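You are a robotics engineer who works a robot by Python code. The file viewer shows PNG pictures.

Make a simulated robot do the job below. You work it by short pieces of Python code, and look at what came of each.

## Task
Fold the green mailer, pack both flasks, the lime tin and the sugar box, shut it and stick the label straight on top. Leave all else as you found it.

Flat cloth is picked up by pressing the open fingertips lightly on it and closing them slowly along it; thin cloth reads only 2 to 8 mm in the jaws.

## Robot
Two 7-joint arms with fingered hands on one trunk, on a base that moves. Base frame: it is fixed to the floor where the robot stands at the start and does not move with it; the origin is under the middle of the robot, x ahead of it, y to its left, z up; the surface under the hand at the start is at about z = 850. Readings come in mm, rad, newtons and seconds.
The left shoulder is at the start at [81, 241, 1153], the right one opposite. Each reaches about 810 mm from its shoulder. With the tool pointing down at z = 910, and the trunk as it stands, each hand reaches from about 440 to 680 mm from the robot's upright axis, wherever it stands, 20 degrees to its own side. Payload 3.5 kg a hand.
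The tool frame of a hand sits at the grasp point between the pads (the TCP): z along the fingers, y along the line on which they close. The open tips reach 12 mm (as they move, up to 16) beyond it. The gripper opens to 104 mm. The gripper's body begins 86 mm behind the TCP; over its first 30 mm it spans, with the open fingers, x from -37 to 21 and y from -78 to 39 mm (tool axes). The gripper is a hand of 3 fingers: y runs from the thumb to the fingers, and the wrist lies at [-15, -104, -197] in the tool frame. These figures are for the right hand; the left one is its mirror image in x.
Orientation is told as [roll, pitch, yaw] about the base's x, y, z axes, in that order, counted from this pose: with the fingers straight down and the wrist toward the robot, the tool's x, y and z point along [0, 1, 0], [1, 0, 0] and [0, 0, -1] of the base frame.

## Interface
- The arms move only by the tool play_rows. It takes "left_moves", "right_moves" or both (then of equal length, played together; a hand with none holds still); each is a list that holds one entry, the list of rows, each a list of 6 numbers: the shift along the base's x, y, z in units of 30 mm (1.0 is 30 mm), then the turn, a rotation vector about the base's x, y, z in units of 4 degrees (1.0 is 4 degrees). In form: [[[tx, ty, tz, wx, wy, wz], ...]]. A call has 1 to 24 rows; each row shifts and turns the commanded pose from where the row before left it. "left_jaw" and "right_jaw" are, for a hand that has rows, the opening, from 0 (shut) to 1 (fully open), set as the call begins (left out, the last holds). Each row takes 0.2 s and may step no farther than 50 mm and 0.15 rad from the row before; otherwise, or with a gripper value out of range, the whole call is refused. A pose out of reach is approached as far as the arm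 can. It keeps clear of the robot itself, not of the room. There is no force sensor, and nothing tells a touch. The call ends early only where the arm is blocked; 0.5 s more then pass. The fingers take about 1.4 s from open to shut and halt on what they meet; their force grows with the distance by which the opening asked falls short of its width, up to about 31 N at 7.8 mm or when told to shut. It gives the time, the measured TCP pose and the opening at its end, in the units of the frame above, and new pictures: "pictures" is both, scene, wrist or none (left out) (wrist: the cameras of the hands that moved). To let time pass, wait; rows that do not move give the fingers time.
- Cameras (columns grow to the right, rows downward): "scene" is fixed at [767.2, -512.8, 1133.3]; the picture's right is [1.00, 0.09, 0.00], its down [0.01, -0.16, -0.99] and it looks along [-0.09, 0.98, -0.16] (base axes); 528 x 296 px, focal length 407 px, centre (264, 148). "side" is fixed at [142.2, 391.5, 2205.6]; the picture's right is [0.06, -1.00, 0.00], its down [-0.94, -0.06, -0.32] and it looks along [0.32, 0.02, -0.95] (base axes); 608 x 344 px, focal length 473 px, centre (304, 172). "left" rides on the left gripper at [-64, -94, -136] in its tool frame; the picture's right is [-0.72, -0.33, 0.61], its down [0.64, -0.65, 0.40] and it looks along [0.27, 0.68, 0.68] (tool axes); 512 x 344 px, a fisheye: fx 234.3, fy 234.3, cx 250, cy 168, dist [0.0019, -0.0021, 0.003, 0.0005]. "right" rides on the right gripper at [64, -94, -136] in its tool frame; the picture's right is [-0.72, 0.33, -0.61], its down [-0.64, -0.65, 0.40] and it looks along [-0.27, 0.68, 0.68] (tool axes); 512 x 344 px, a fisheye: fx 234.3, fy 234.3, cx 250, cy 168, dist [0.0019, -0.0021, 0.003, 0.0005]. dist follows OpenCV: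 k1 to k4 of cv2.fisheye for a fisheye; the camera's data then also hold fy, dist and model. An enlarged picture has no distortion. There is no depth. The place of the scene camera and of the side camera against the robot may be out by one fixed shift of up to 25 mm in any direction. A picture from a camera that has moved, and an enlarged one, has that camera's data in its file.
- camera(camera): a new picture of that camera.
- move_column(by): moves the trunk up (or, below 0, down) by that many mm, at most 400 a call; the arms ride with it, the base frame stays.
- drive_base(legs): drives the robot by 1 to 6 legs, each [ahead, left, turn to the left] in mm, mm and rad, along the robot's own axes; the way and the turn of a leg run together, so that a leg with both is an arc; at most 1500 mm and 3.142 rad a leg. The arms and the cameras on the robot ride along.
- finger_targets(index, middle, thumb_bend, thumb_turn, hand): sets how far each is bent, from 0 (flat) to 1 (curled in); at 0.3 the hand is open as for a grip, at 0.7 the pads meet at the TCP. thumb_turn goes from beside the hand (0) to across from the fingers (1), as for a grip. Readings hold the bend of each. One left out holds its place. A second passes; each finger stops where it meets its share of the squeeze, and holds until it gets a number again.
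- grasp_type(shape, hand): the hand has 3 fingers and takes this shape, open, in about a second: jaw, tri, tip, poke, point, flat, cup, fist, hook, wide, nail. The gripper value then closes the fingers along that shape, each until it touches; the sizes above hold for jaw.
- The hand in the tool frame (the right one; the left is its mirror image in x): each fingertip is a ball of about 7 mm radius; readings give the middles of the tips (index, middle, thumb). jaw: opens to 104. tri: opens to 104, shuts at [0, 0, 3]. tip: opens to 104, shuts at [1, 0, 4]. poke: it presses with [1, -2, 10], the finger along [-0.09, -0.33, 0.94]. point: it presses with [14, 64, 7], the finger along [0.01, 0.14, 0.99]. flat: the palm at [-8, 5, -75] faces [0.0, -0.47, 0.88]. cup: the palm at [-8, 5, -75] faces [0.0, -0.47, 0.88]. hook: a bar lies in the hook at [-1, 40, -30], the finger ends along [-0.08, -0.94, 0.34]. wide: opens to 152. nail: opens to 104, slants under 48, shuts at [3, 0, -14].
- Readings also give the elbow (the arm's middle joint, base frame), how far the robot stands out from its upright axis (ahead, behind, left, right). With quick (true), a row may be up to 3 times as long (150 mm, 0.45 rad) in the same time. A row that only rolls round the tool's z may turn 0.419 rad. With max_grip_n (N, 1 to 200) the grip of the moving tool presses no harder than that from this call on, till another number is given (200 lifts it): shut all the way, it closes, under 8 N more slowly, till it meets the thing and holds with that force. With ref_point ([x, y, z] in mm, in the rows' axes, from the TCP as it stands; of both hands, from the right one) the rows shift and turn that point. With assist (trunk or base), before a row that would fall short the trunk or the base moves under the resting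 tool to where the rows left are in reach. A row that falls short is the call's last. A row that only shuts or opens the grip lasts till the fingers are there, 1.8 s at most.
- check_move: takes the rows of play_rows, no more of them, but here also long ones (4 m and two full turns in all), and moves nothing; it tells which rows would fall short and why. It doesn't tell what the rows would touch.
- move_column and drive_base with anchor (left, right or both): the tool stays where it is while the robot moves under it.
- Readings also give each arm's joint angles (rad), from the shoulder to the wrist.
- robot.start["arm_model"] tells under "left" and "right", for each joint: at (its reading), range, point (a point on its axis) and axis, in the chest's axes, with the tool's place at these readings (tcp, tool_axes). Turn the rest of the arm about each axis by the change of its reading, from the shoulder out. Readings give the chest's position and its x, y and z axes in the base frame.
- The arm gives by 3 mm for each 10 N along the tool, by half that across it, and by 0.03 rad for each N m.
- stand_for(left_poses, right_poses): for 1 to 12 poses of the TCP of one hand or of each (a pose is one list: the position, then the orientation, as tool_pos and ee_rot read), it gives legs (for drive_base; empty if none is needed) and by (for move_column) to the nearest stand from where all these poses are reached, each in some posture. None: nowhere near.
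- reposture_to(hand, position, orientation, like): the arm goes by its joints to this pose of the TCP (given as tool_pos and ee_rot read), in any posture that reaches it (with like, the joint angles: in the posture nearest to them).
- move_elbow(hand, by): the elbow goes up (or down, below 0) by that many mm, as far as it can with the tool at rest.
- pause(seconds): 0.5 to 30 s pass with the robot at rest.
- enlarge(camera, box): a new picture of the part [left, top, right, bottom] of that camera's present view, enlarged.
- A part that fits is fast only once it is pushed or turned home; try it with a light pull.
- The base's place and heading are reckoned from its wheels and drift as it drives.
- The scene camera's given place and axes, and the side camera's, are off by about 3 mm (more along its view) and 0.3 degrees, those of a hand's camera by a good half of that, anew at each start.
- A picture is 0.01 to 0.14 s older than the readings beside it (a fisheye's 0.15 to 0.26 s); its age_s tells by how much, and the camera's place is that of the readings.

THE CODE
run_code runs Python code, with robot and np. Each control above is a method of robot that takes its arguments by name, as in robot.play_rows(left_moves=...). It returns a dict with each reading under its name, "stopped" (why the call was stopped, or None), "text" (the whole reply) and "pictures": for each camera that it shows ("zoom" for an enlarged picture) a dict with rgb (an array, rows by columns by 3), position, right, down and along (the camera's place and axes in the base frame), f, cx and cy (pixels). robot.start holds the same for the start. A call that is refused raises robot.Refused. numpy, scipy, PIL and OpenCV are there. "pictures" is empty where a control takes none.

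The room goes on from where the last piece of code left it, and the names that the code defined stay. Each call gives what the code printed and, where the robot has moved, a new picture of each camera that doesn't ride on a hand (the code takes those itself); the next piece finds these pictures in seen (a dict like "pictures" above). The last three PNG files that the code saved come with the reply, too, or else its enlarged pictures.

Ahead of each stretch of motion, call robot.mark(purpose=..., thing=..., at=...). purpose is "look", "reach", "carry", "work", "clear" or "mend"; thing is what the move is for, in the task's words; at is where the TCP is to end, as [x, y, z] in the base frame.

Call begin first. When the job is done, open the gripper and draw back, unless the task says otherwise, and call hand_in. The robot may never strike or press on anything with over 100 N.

Request:
begin()

```text
The code runs in /workdir/runs/start0.
t: 0.0
left_tool_pos: [401.0, 433.1, 986.4]
left_ee_rot: [0.0, -0.001, -0.001]
left_width: 103.7
left_shape: jaw
left_bend: [0.3, 0.3, 0.3, 0.97]
left_fingertips: [[-6.3, 57.5, 3.0], [10.5, 59.0, 3.6], [-0.2, -58.8, 2.7]]
left_joint angles: [0.098, 0.983, 0.632, 2.257, 1.127, -1.71, 0.279]
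left_elbow: [92.6, 501.4, 996.4]
right_tool_pos: [499.6, 62.8, 968.9]
right_ee_rot: [0.001, 0.0, 0.001]
right_width: 103.7
right_shape: jaw
right_bend: [0.3, 0.3, 0.3, 0.97]
right_fingertips: [[6.5, 58.4, 3.4], [-10.7, 58.4, 3.8], [0.1, -59.0, 1.1]]
right_joint angles: [1.567, 0.038, -1.349, 1.695, -2.386, 1.784, -1.676]
right_elbow: [380.9, -221.7, 1105.0]
trunk travel left (down, up): [-250.0, 504.0]
robot x, y, heading: [0.8, 0.4, -0.002]
stands out: [576.0, 240.0, 572.0, 299.0]
chest position: [62.3, 0.8, 1156.5]
chest axes: [[0.9853, 0.0, -0.1709], [0.0, 1.0, 0.0], [0.1709, 0.0, 0.9853]]
at 0 s; pictures: scene, side
```

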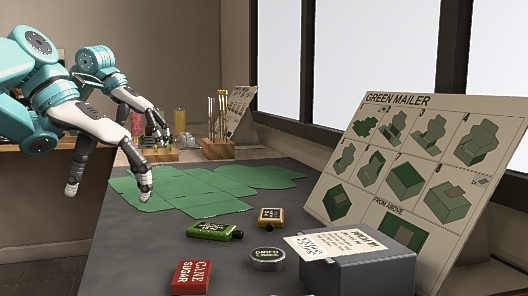

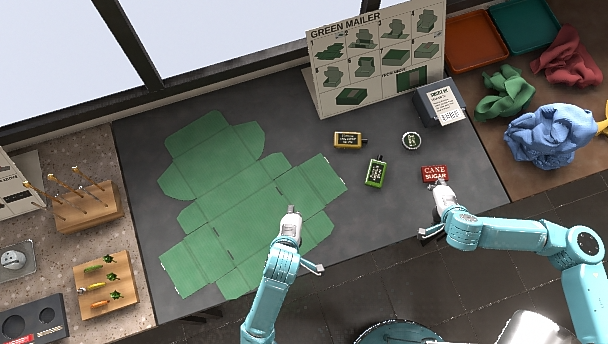

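```python
from PIL import Image
import os, json
print(os.getcwd())
print(robot.start.keys())
def save(p,name):
    Image.fromarray(np.asarray(p['rgb']).astype(np.uint8)).save(name)
z=robot.enlarge(camera='scene',box=[300,80,528,296]); save(z['pictures']['zoom'],'a.png'); print(z['pictures']['zoom']['rgb'].shape)
z=robot.enlarge(camera='side',box=[295,0,455,120]); save(z['pictures']['zoom'],'b.png')
z=robot.enlarge(camera='side',box=[145,100,365,310]); save(z['pictures']['zoom'],'c.png')
print({k:v for k,v in z['pictures']['zoom'].items() if k!='rgb'})
print(z['text'])
```

```text
/workdir/runs/start0
dict_keys(['stopped', 'text', 't', 'left_tool_pos', 'left_ee_rot', 'left_width', 'left_shape', 'left_bend', 'left_fingertips', 'left_joint angles', 'left_elbow', 'right_tool_pos', 'right_ee_rot', 'right_width', 'right_shape', 'right_bend', 'right_fingertips', 'right_joint angles', 'right_elbow', 'trunk travel left (down, up)', 'robot x, y, heading', 'stands out', 'chest position', 'chest axes', 'pictures', 'arm_model'])
(296, 528, 3)
{'position': array([ 142.2,  391.5, 2205.6]), 'right': array([ 0.0602, -0.9982,  0.    ]), 'down': array([-0.9445, -0.057 , -0.3236]), 'along': array([ 0.323 ,  0.0195, -0.9462]), 'f': 774.1, 'cx': 384.3, 'cy': 117.9, 'age_s': 0.081}
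1.64 times; it has an f, cx and cy of its own
at 0 s; pictures: a.png, b.png, c.png
```

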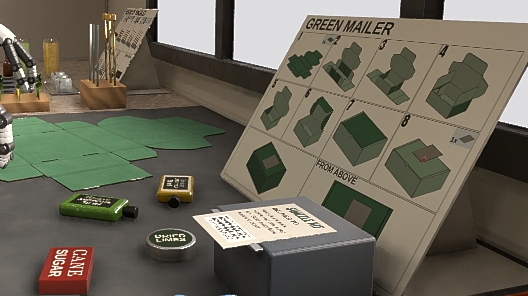

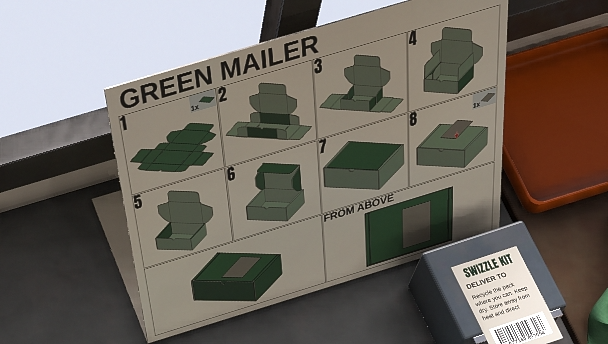

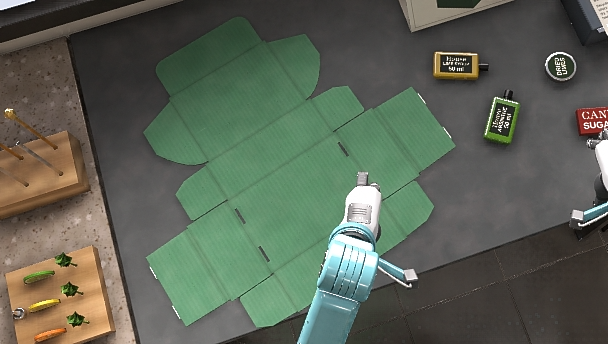

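```python
def zoom(cam,box,name,scale=2):
    z=robot.enlarge(camera=cam,box=box)['pictures']['zoom']
    im=Image.fromarray(z['rgb'].astype(np.uint8))
    im=im.resize((im.width*scale,im.height*scale),Image.LANCZOS); im.save(name); return z
zoom('side',[305,15,385,62],'a.png');
zoom('side',[372,0,452,50],'b.png');
zoom('side',[310,50,400,105],'c.png');
```

```text
at 0 s; pictures: a.png, b.png, c.png
```

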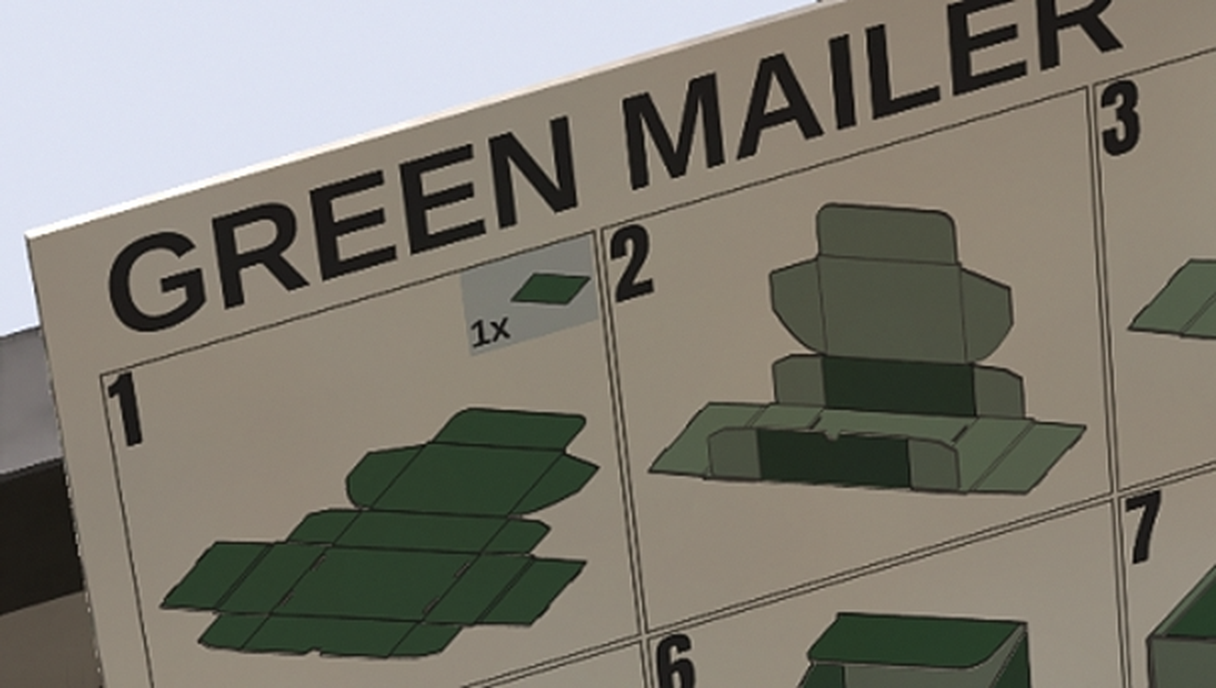

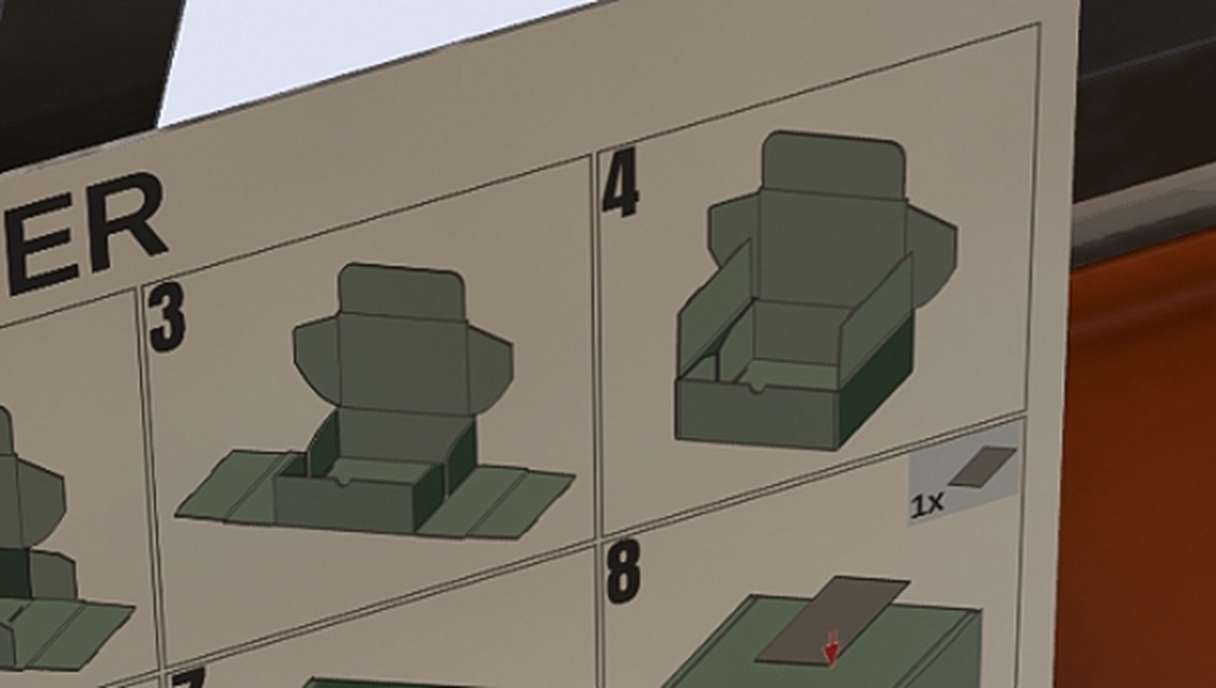

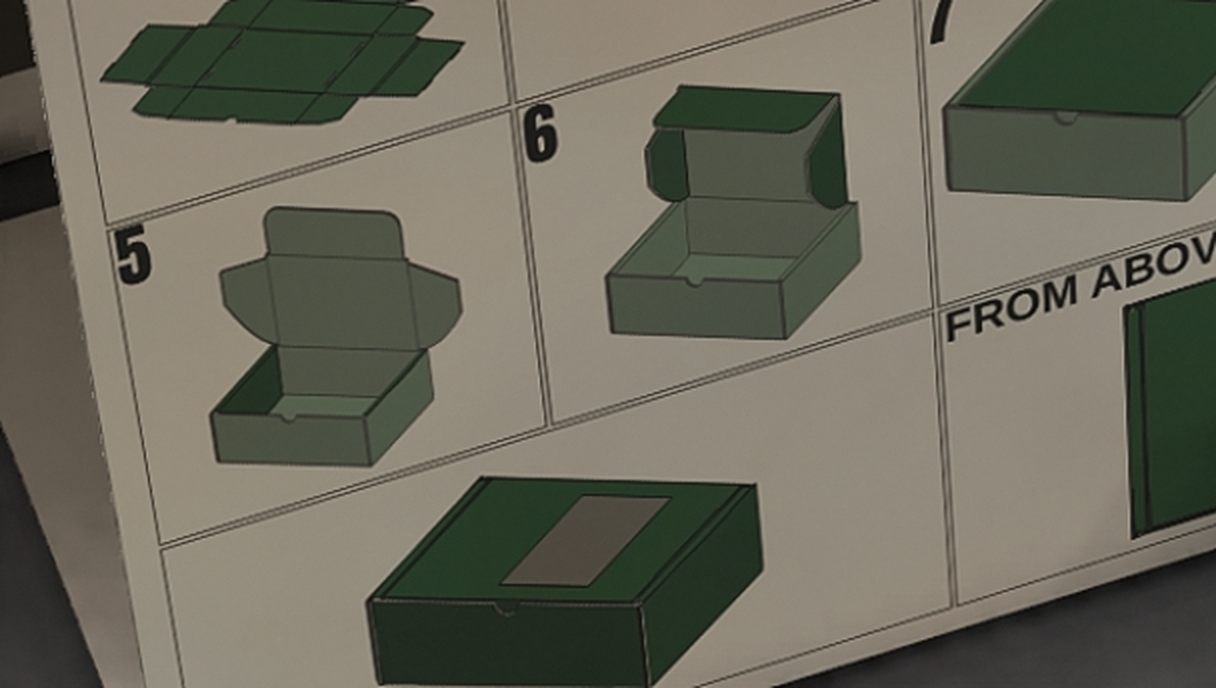

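```python
zoom('scene',[340,100,440,165],'a.png');
zoom('scene',[415,105,515,175],'b.png');
zoom('scene',[315,150,500,260],'c.png');
```

```text
at 0 s; pictures: a.png, b.png, c.png
```

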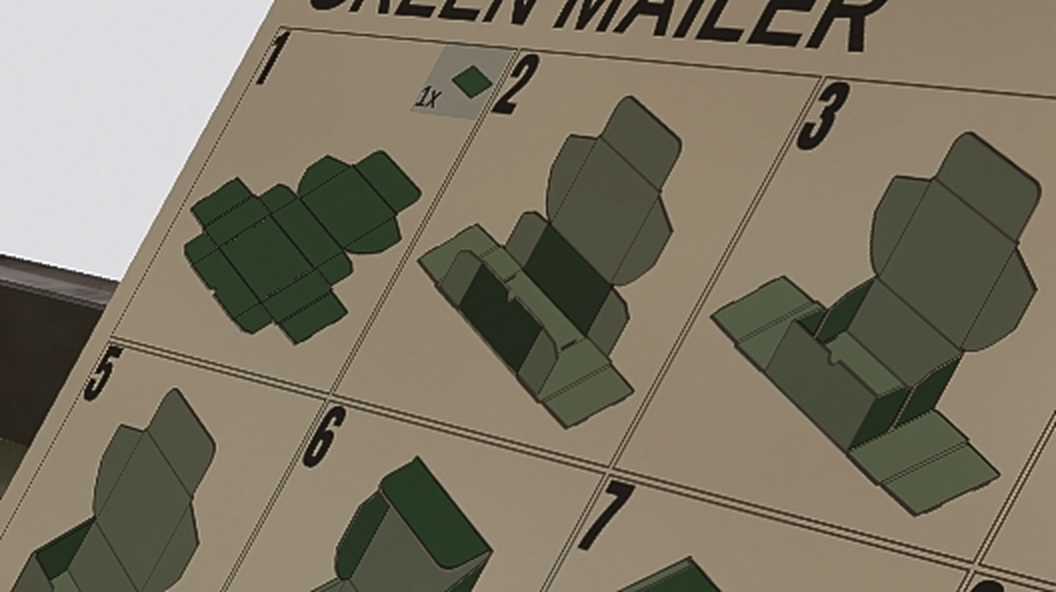

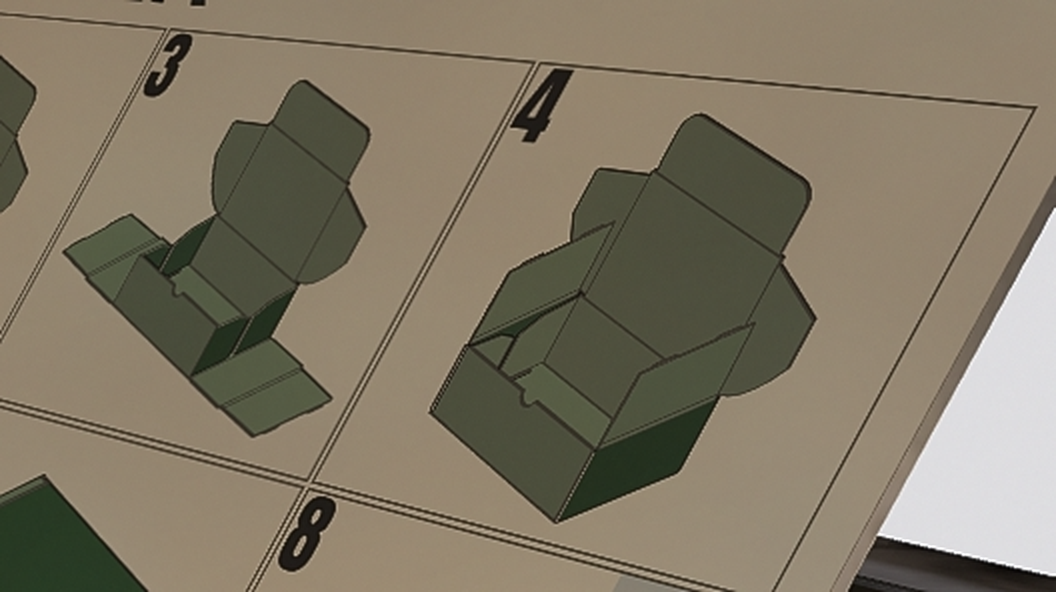

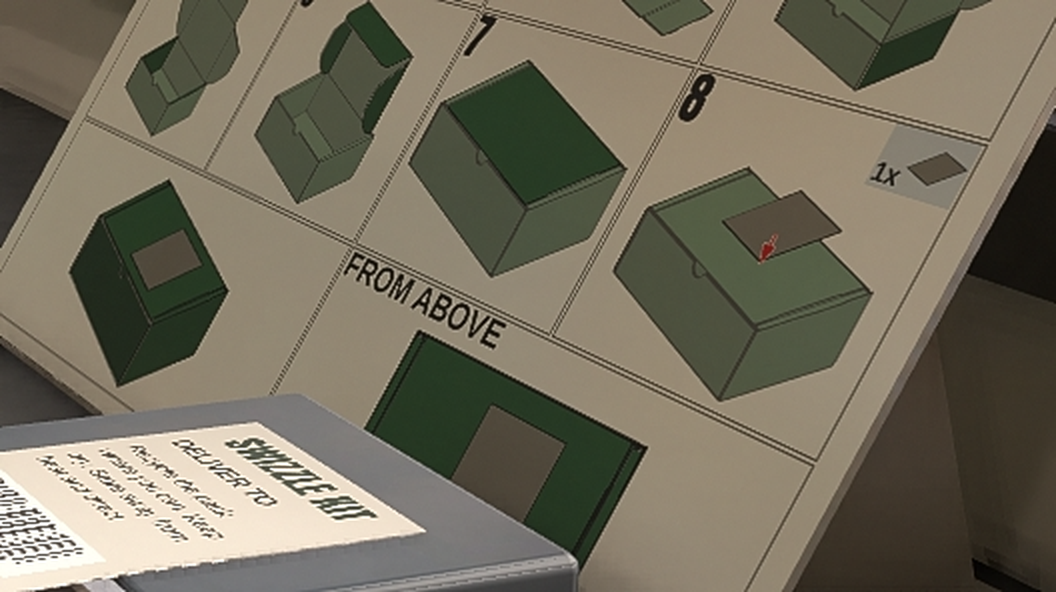

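```python
zoom('side',[375,35,475,135],'a.png');
zoom('side',[150,200,290,310],'b.png');
zoom('side',[240,140,360,260],'c.png');
print(robot.start['arm_model'])
```

```text
{'left': {'at': [0.09844, 0.98279, 0.63146, 2.25619, 1.12696, -1.7099, 0.27943], 'range': [[-1.15192, 2.96706], [-0.40143, 2.56563], [-2.56563, 2.56563], [0.03491, 2.51327], [-2.86234, 2.86234], [-2.00713, 2.00713], [-3.00197, 3.00197]], 'point': [[20.0, 173.5, 0.0], [20.0, 240.5, 0.0], [24.9, 315.8, -49.9], [58.1, 500.9, -150.2], [122.1, 501.0, -81.8], [226.2, 449.3, 67.6], [266.3, 449.3, 30.0]], 'axis': [[0.0, -1.0, 0.0], [0.9952, 0.0, 0.0982], [-0.0545, -0.8321, 0.552], [0.6535, -0.4477, -0.6104], [-0.5501, 0.2731, -0.7892], [-0.189, -0.9612, -0.2009], [-0.7293, 0.0004, 0.6841]], 'slides': [False, False, False, False, False, False, False], 'tcp': [362.8, 434.1, -108.9], 'tool_axes': [[0.0003, 1.0, -0.0003], [0.9853, -0.0003, 0.1708], [0.1708, -0.0003, -0.9853]]}, 'right': {'at': [1.56696, 0.03857, -1.34879, 1.69419, -2.38517, 1.78425, -1.67464], 'range': [[-1.15192, 2.96706], [-0.40143, 2.56563], [-2.56563, 2.56563], [0.03491, 2.51327], [-2.86234, 2.86234], [-2.00713, 2.00713], [-3.00197, 3.00197]], 'point': [[20.0, -173.5, 0.0], [20.0, -240.5, 0.0], [110.4, -244.0, -0.3], [322.5, -224.1, 5.2], [343.6, -135.2, 25.3], [327.5, 48.8, 66.8], [367.6, 48.8, 29.1]], 'axis': [[0.0, -1.0, 0.0], [-0.0038, 0.0, -1.0], [0.9993, -0.0385, -0.0038], [-0.0047, -0.2201, 0.9755], [-0.0848, 0.9721, 0.2189], [-0.6803, 0.104, -0.7255], [0.7294, -0.0002, -0.6841]], 'slides': [False, False, False, False, False, False, False], 'tcp': [464.1, 63.9, -109.7], 'tool_axes': [[0.0003, 1.0, 0.0001], [0.9853, -0.0003, 0.1709], [0.1709, 0.0, -0.9853]]}}
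at 0 s; pictures: a.png, b.png, c.png
```

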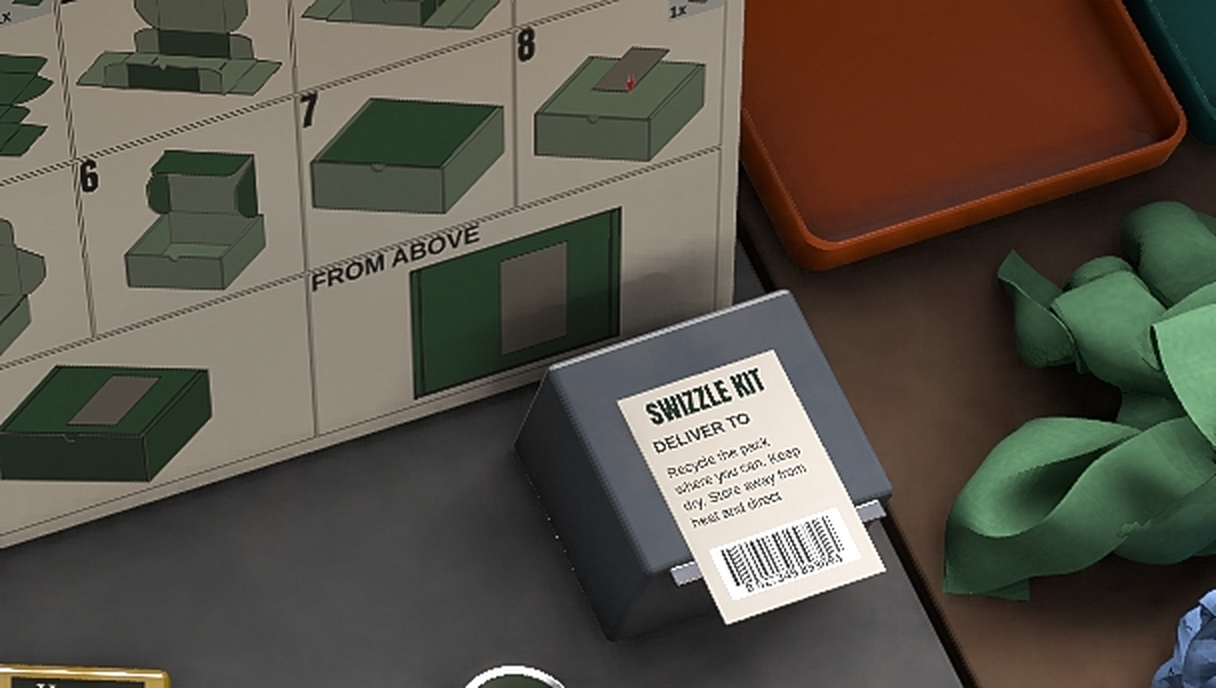

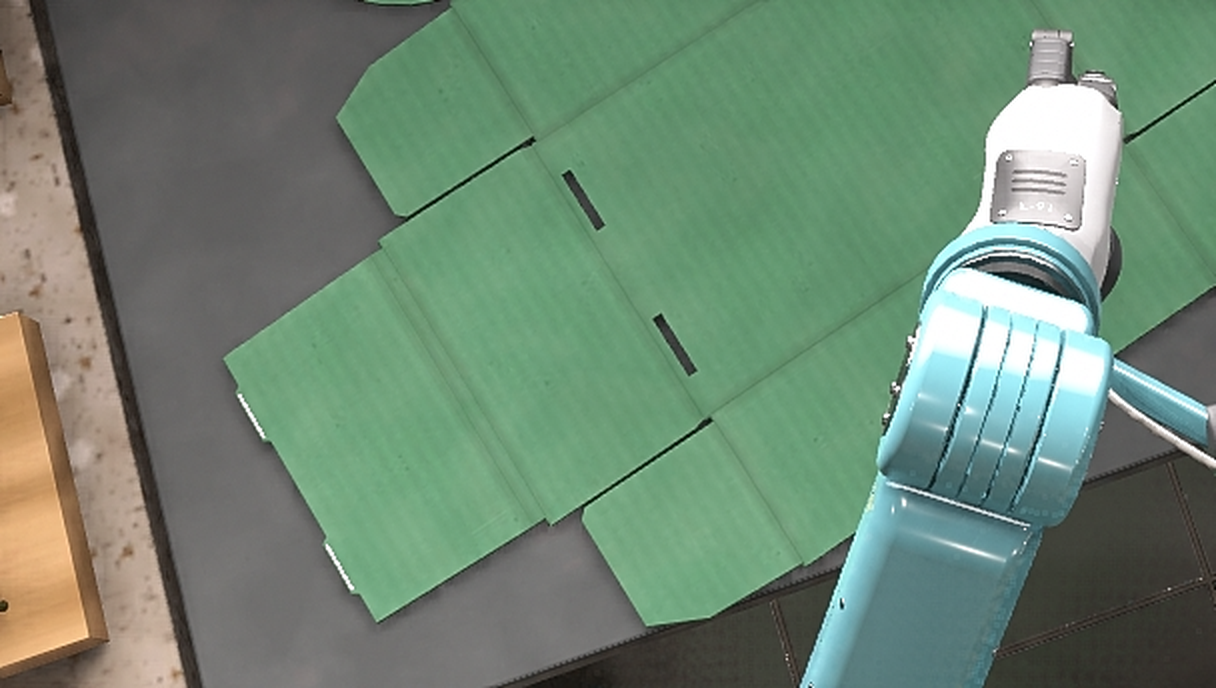

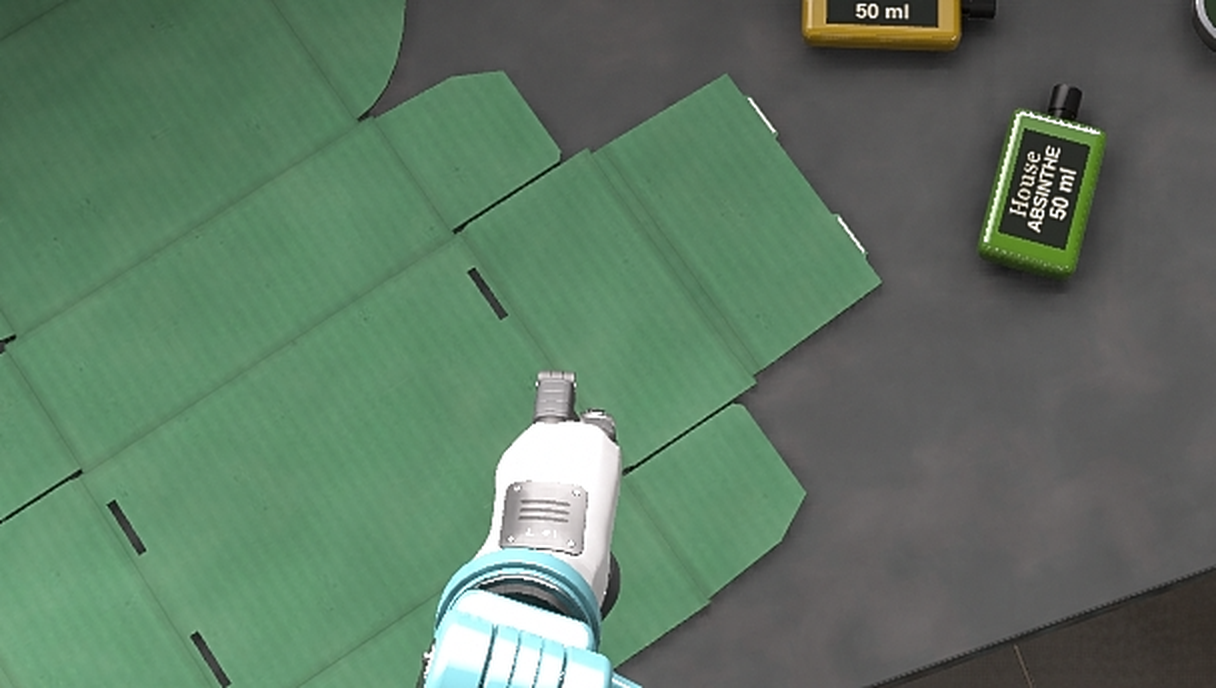

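```python
import cv2
from scipy.spatial.transform import Rotation as Rot
def cam(name):
    return robot.camera(camera=name)['pictures'][name]
def proj(p,P):
    P=np.atleast_2d(np.asarray(P,float))
    d=P-np.asarray(p['position'])
    x=d@np.asarray(p['right']); y=d@np.asarray(p['down']); z=d@np.asarray(p['along'])
    if p.get('model') and 'fish' in str(p.get('model')):
        r=np.hypot(x,y); th=np.arctan2(r,z); k=p['dist']
        td=th*(1+k[0]*th**2+k[1]*th**4+k[2]*th**6+k[3]*th**8)
        s=td/np.maximum(r,1e-9)
        return np.stack([p['cx']+p['f']*x*s,p['cy']+p.get('fy',p['f'])*y*s],1)
    return np.stack([p['cx']+p['f']*x/z,p['cy']+p['f']*y/z],1)
def ray(p,u,v):
    x=(u-p['cx'])/p['f']; y=(v-p['cy'])/p.get('fy',p['f'])
    if p.get('model') and 'fish' in str(p.get('model')):
        td=np.hypot(x,y); th=td; k=p['dist']
        for i in range(8): th=td/(1+k[0]*th**2+k[1]*th**4+k[2]*th**6+k[3]*th**8)
        s=np.sin(th)/max(td,1e-9); d=np.array([x*s,y*s,np.cos(th)])
    else: d=np.array([x,y,1.])
    D=d[0]*np.asarray(p['right'])+d[1]*np.asarray(p['down'])+d[2]*np.asarray(p['along'])
    return np.asarray(p['position'],float),D/np.linalg.norm(D)
def onz(p,u,v,z):
    o,d=ray(p,u,v); return o+d*(z-o[2])/d[2]
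def tri(*obs):
    A=np.zeros((3,3));b=np.zeros(3);rs=[]
    for p,u,v in obs:
        o,d=ray(p,u,v);M=np.eye(3)-np.outer(d,d);A+=M;b+=M@o;rs.append((o,d))
    X=np.linalg.solve(A,b)
    return X,[round(float(np.linalg.norm(np.cross(X-o,d))),1) for o,d in rs]
L=cam('left');R_=cam('right')
print({k:v for k,v in L.items() if k!='rgb'})
print({k:v for k,v in R_.items() if k!='rgb'})
def sv(p,name,scale=2):
    im=Image.fromarray(p['rgb'].astype(np.uint8)); im.resize((int(im.width*scale),int(im.height*scale)),Image.LANCZOS).save(name)
sv(L,'a.png');sv(R_,'b.png')
L0,R0=L,R_
```

```text
{'position': array([ 306.4,  369.4, 1121.9]), 'right': array([-0.3256, -0.7199, -0.6131]), 'down': array([-0.6528,  0.6402, -0.405 ]), 'along': array([ 0.684 ,  0.2684, -0.6783]), 'f': 234.3, 'cx': 250.0, 'cy': 168.0, 'fy': 234.3, 'dist': array([ 0.0019, -0.0021,  0.003 ,  0.0005]), 'model': 'fisheye', 'age_s': 0.174}
{'position': array([ 405.9,  127. , 1103.6]), 'right': array([ 0.3257, -0.7196,  0.6132]), 'down': array([-0.6533, -0.6401, -0.4042]), 'along': array([ 0.6834, -0.2691, -0.6787]), 'f': 234.3, 'cx': 250.0, 'cy': 168.0, 'fy': 234.3, 'dist': array([ 0.0019, -0.0021,  0.003 ,  0.0005]), 'model': 'fisheye', 'age_s': 0.177}
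at 0 s; pictures: a.png, b.png
```

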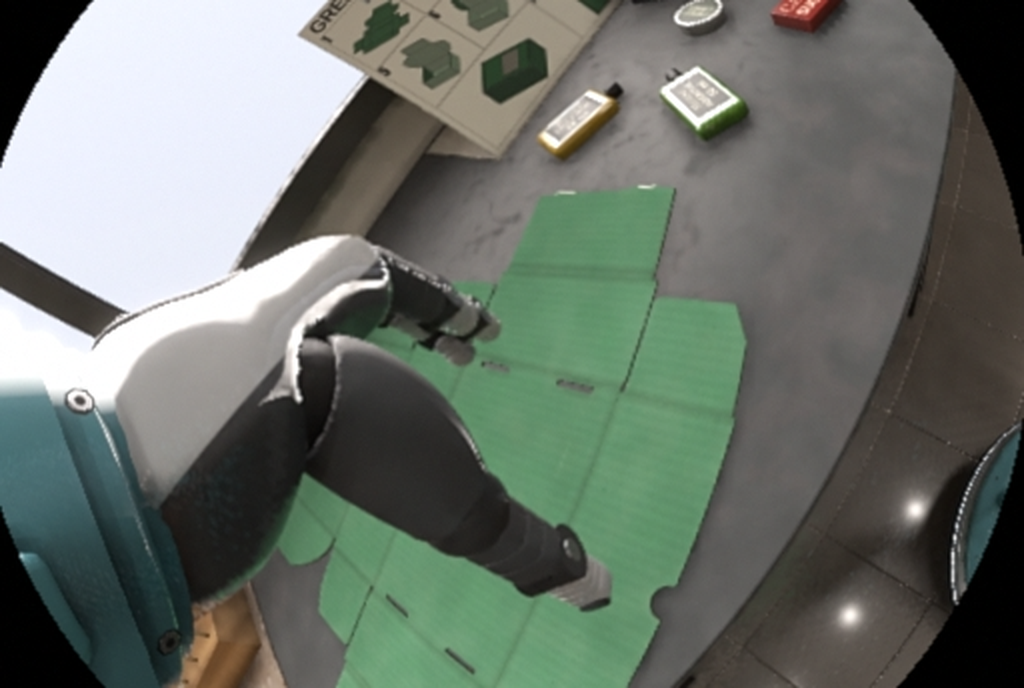

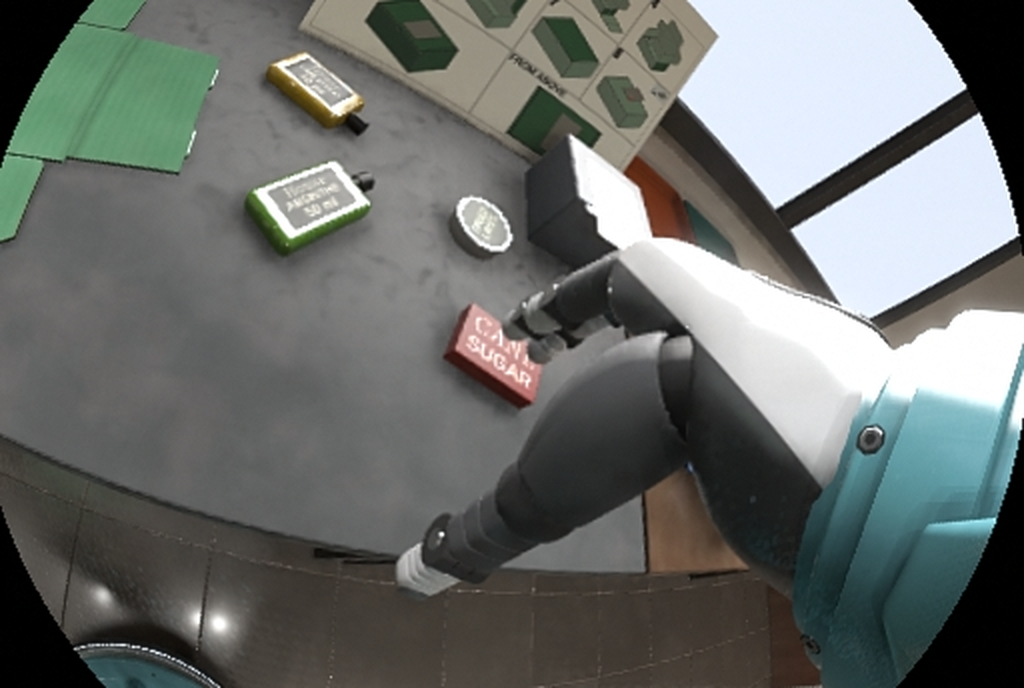

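```python
def ez(c,box):
    return robot.enlarge(camera=c,box=box)['pictures']['zoom']
zl=ez('left',[230,70,390,220]); zr=ez('right',[0,0,150,125]); zs=ez('side',[240,140,360,260])
sv(zl,'a.png');sv(zr,'b.png');
print({k:v for k,v in zl.items() if k!='rgb'})
print({k:v for k,v in zr.items() if k!='rgb'})
print({k:v for k,v in zs.items() if k!='rgb'})
print(tri((L,337,93.5),(R_,89.5,85.5)))
print(tri((L,270,98),(R_,109,28.5)))
```

```text
{'position': array([ 306.4,  369.4, 1121.9]), 'right': array([-0.3256, -0.7199, -0.6131]), 'down': array([-0.6528,  0.6402, -0.405 ]), 'along': array([ 0.684 ,  0.2684, -0.6783]), 'f': 623.0, 'cx': 56.3, 'cy': 335.0, 'age_s': 0.174}
{'position': array([ 405.9,  127. , 1103.6]), 'right': array([ 0.3257, -0.7196,  0.6132]), 'down': array([-0.6533, -0.6401, -0.4042]), 'along': array([ 0.6834, -0.2691, -0.6787]), 'f': 263.0, 'cx': 563.9, 'cy': 563.9, 'age_s': 0.177}
{'position': array([ 142.2,  391.5, 2205.6]), 'right': array([ 0.0602, -0.9982,  0.    ]), 'down': array([-0.9445, -0.057 , -0.3236]), 'along': array([ 0.323 ,  0.0195, -0.9462]), 'f': 1354.7, 'cx': 315.5, 'cy': 91.7, 'age_s': 0.081}
(array([577.72795845, 284.50030444, 848.13826621]), [0.2, 0.2])
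(array([689.42664092, 372.44108071, 848.97610464]), [1.2, 1.2])
at 0 s; pictures: a.png, b.png
```

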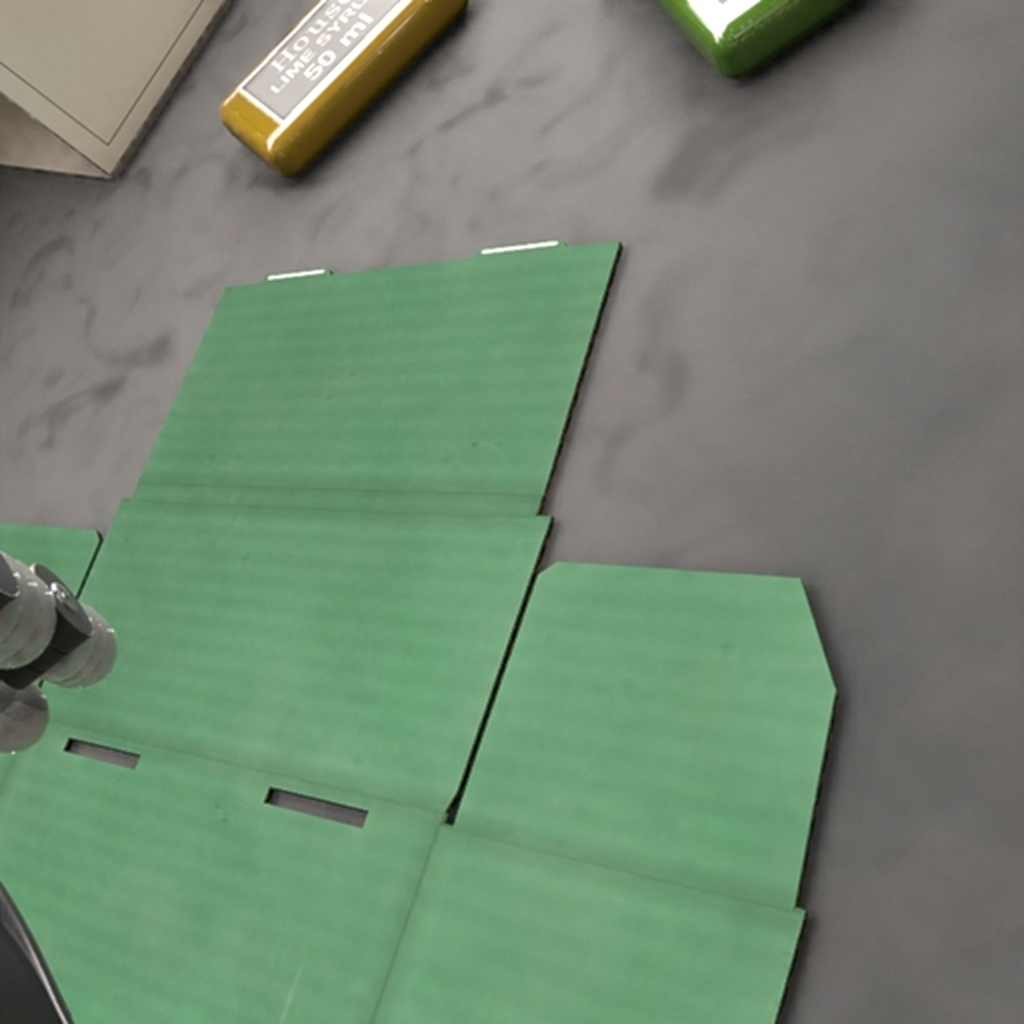

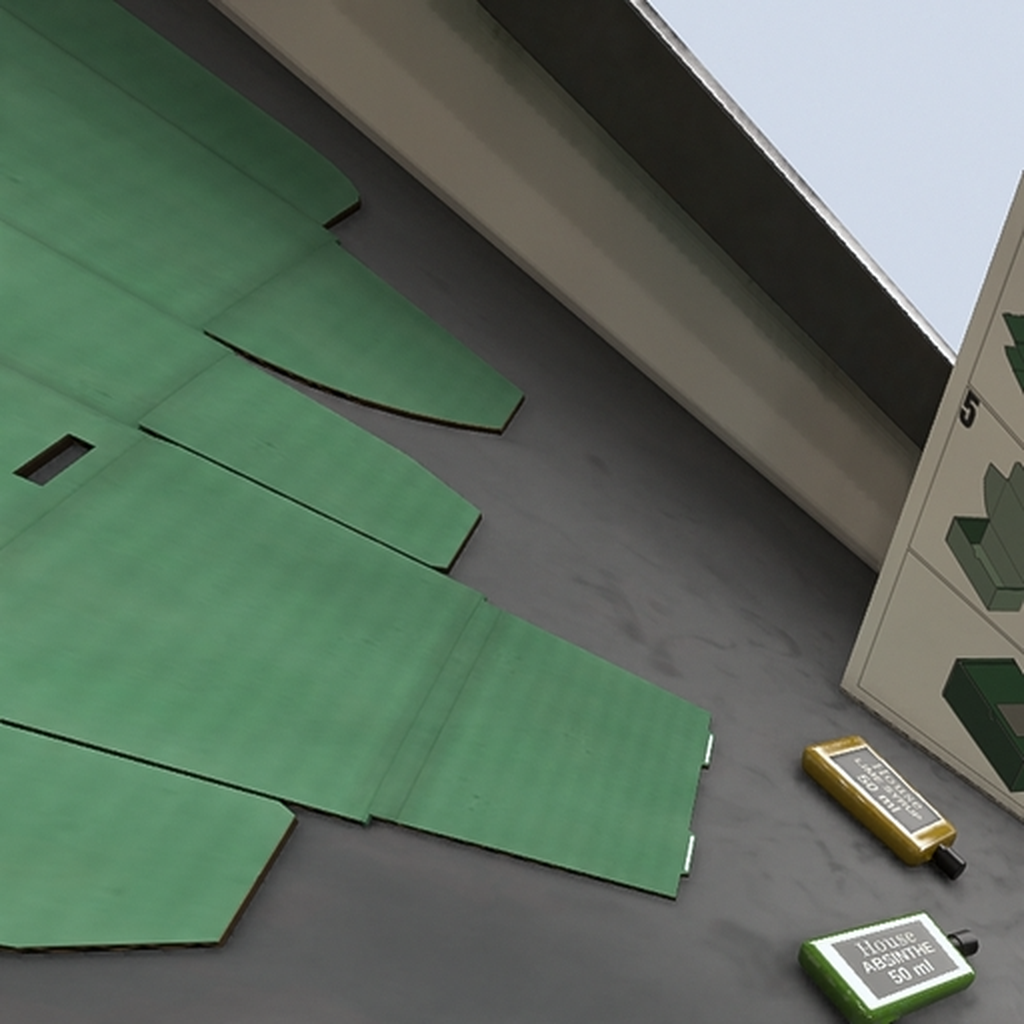

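```python
pl=[(619,241),(226,288),(550,516),(122,499),(800,577)]
pr=[(676,895),(711,716),(367,821),(484,598),(220,941)]
ps=[(881,283),(727,74),(756,383),(589,149),(806,493)]
Xs=[]
for a,b,c in zip(pl,pr,ps):
    X,e=tri((zl,a[0]/2,a[1]/2),(zr,b[0]/2,b[1]/2)); Xs.append(X)
    print(X.round(1),e,onz(zl,a[0]/2,a[1]/2,852).round(1),onz(zr,b[0]/2,b[1]/2,852).round(1),onz(zs,c[0]/2,c[1]/2,852).round(1))
zsc=ez('scene',[100,150,320,230]); sv(zsc,'a.png')
zl2=ez('left',[140,180,390,344]); sv(zl2,'b.png')
```

```text
[577.8 284.3 847.5] [0.8, 0.8] [572.3 285.6 852. ] [575.7 282.  852. ] [557.3 286.  852. ]
[692.6 372.2 845.2] [0.9, 0.9] [684.5 372.3 852. ] [683.8 365.  852. ] [669.2 371.8 852. ]
[520.4 348.8 845.5] [0.7, 0.7] [514.5 349.1 852. ] [518.2 343.6 852. ] [499.7 348.6 852. ]
[646.  446.5 844.5] [0.9, 0.9] [638.2 444.7 852. ] [638.  436.3 852. ] [622.2 442.8 852. ]
[462.1 320.3 846.2] [1.0, 1.0] [457.8 321.1 852. ] [461.7 316.5 852. ] [443.7 320.6 852. ]
at 0 s; pictures: a.png, b.png
```

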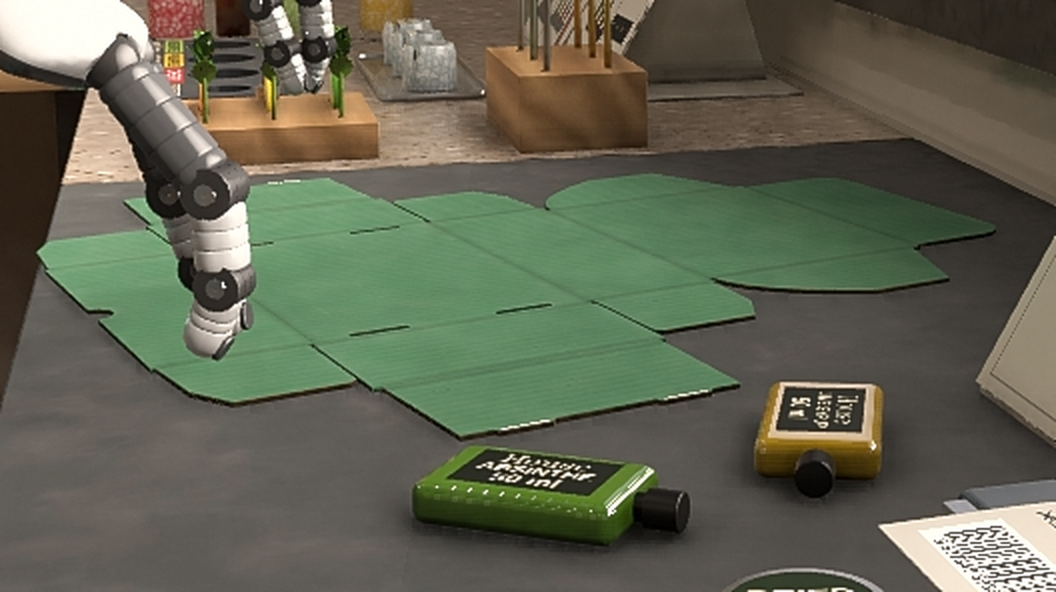

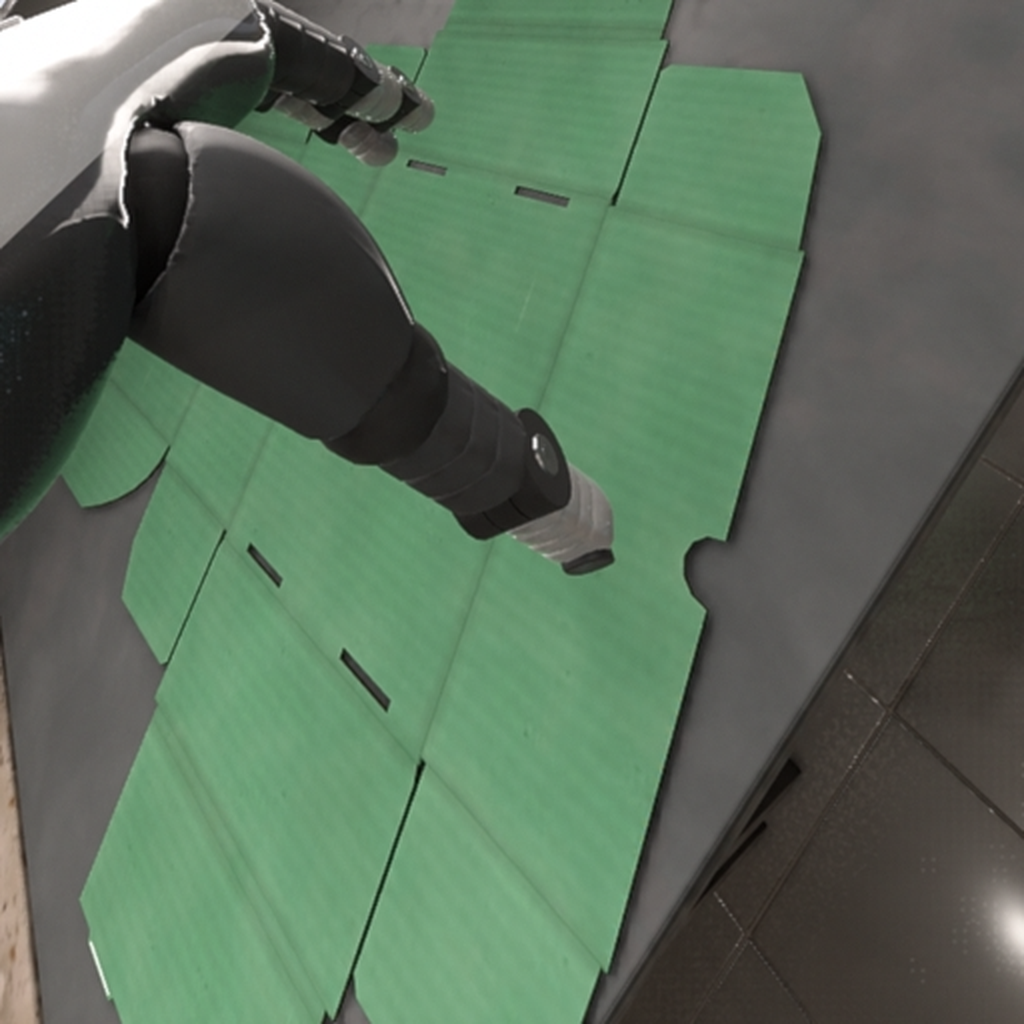

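```python
from PIL import ImageDraw
R0m=np.array([[0,1,0],[1,0,0],[0,0,-1.]]).T  # columns tool x,y,z
def Rof(rpy): return Rot.from_euler('xyz',rpy).as_matrix()@R0m
def rpyof(R): return Rot.from_matrix(R@R0m.T).as_euler('xyz')
S=dict(robot.start)
def tips(h,s=None):
    s=s or S
    return np.array(s[h+'_tool_pos'])+np.array(s[h+'_fingertips'])@Rof(s[h+'_ee_rot']).T
def draw(p,name,pts=(),segs=(),scale=2,rad=None):
    im=Image.fromarray(p['rgb'].astype(np.uint8)); im=im.resize((int(im.width*scale),int(im.height*scale)),Image.LANCZOS)
    d=ImageDraw.Draw(im)
    for P in pts:
        u,v=proj(p,P)[0]*scale
        r=3 if rad is None else rad*p['f']*scale/np.linalg.norm(np.array(P)-p['position'])
        d.ellipse([u-r,v-r,u+r,v+r],outline=(255,0,0))
    for poly in segs:
        poly=np.asarray(poly,float)
        q=proj(p,poly)*scale
        d.line([tuple(x) for x in q],fill=(255,255,0),width=1)
    im.save(name)
z1=ez('scene',[55,120,185,210])
draw(z1,'a.png',list(tips('left'))+list(tips('right')),rad=7)
z2=ez('side',[410,160,480,215]); draw(z2,'b.png',list(tips('right')),rad=7)
z3=ez('side',[260,190,330,245]); draw(z3,'c.png',list(tips('left')),rad=7)
print(tips('left'),tips('right'))
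```

```text
[[458.4966425  426.74250019 983.45750149]
 [460.014041   443.54099119 982.85900179]
 [342.2025588  432.95879736 983.64120136]] [[557.9934674   69.36179349 965.5065017 ]
 [558.01066699  52.16221069 965.0893019 ]
 [440.5999284   62.84209991 967.80010055]]
at 0 s; pictures: a.png, b.png, c.png
```

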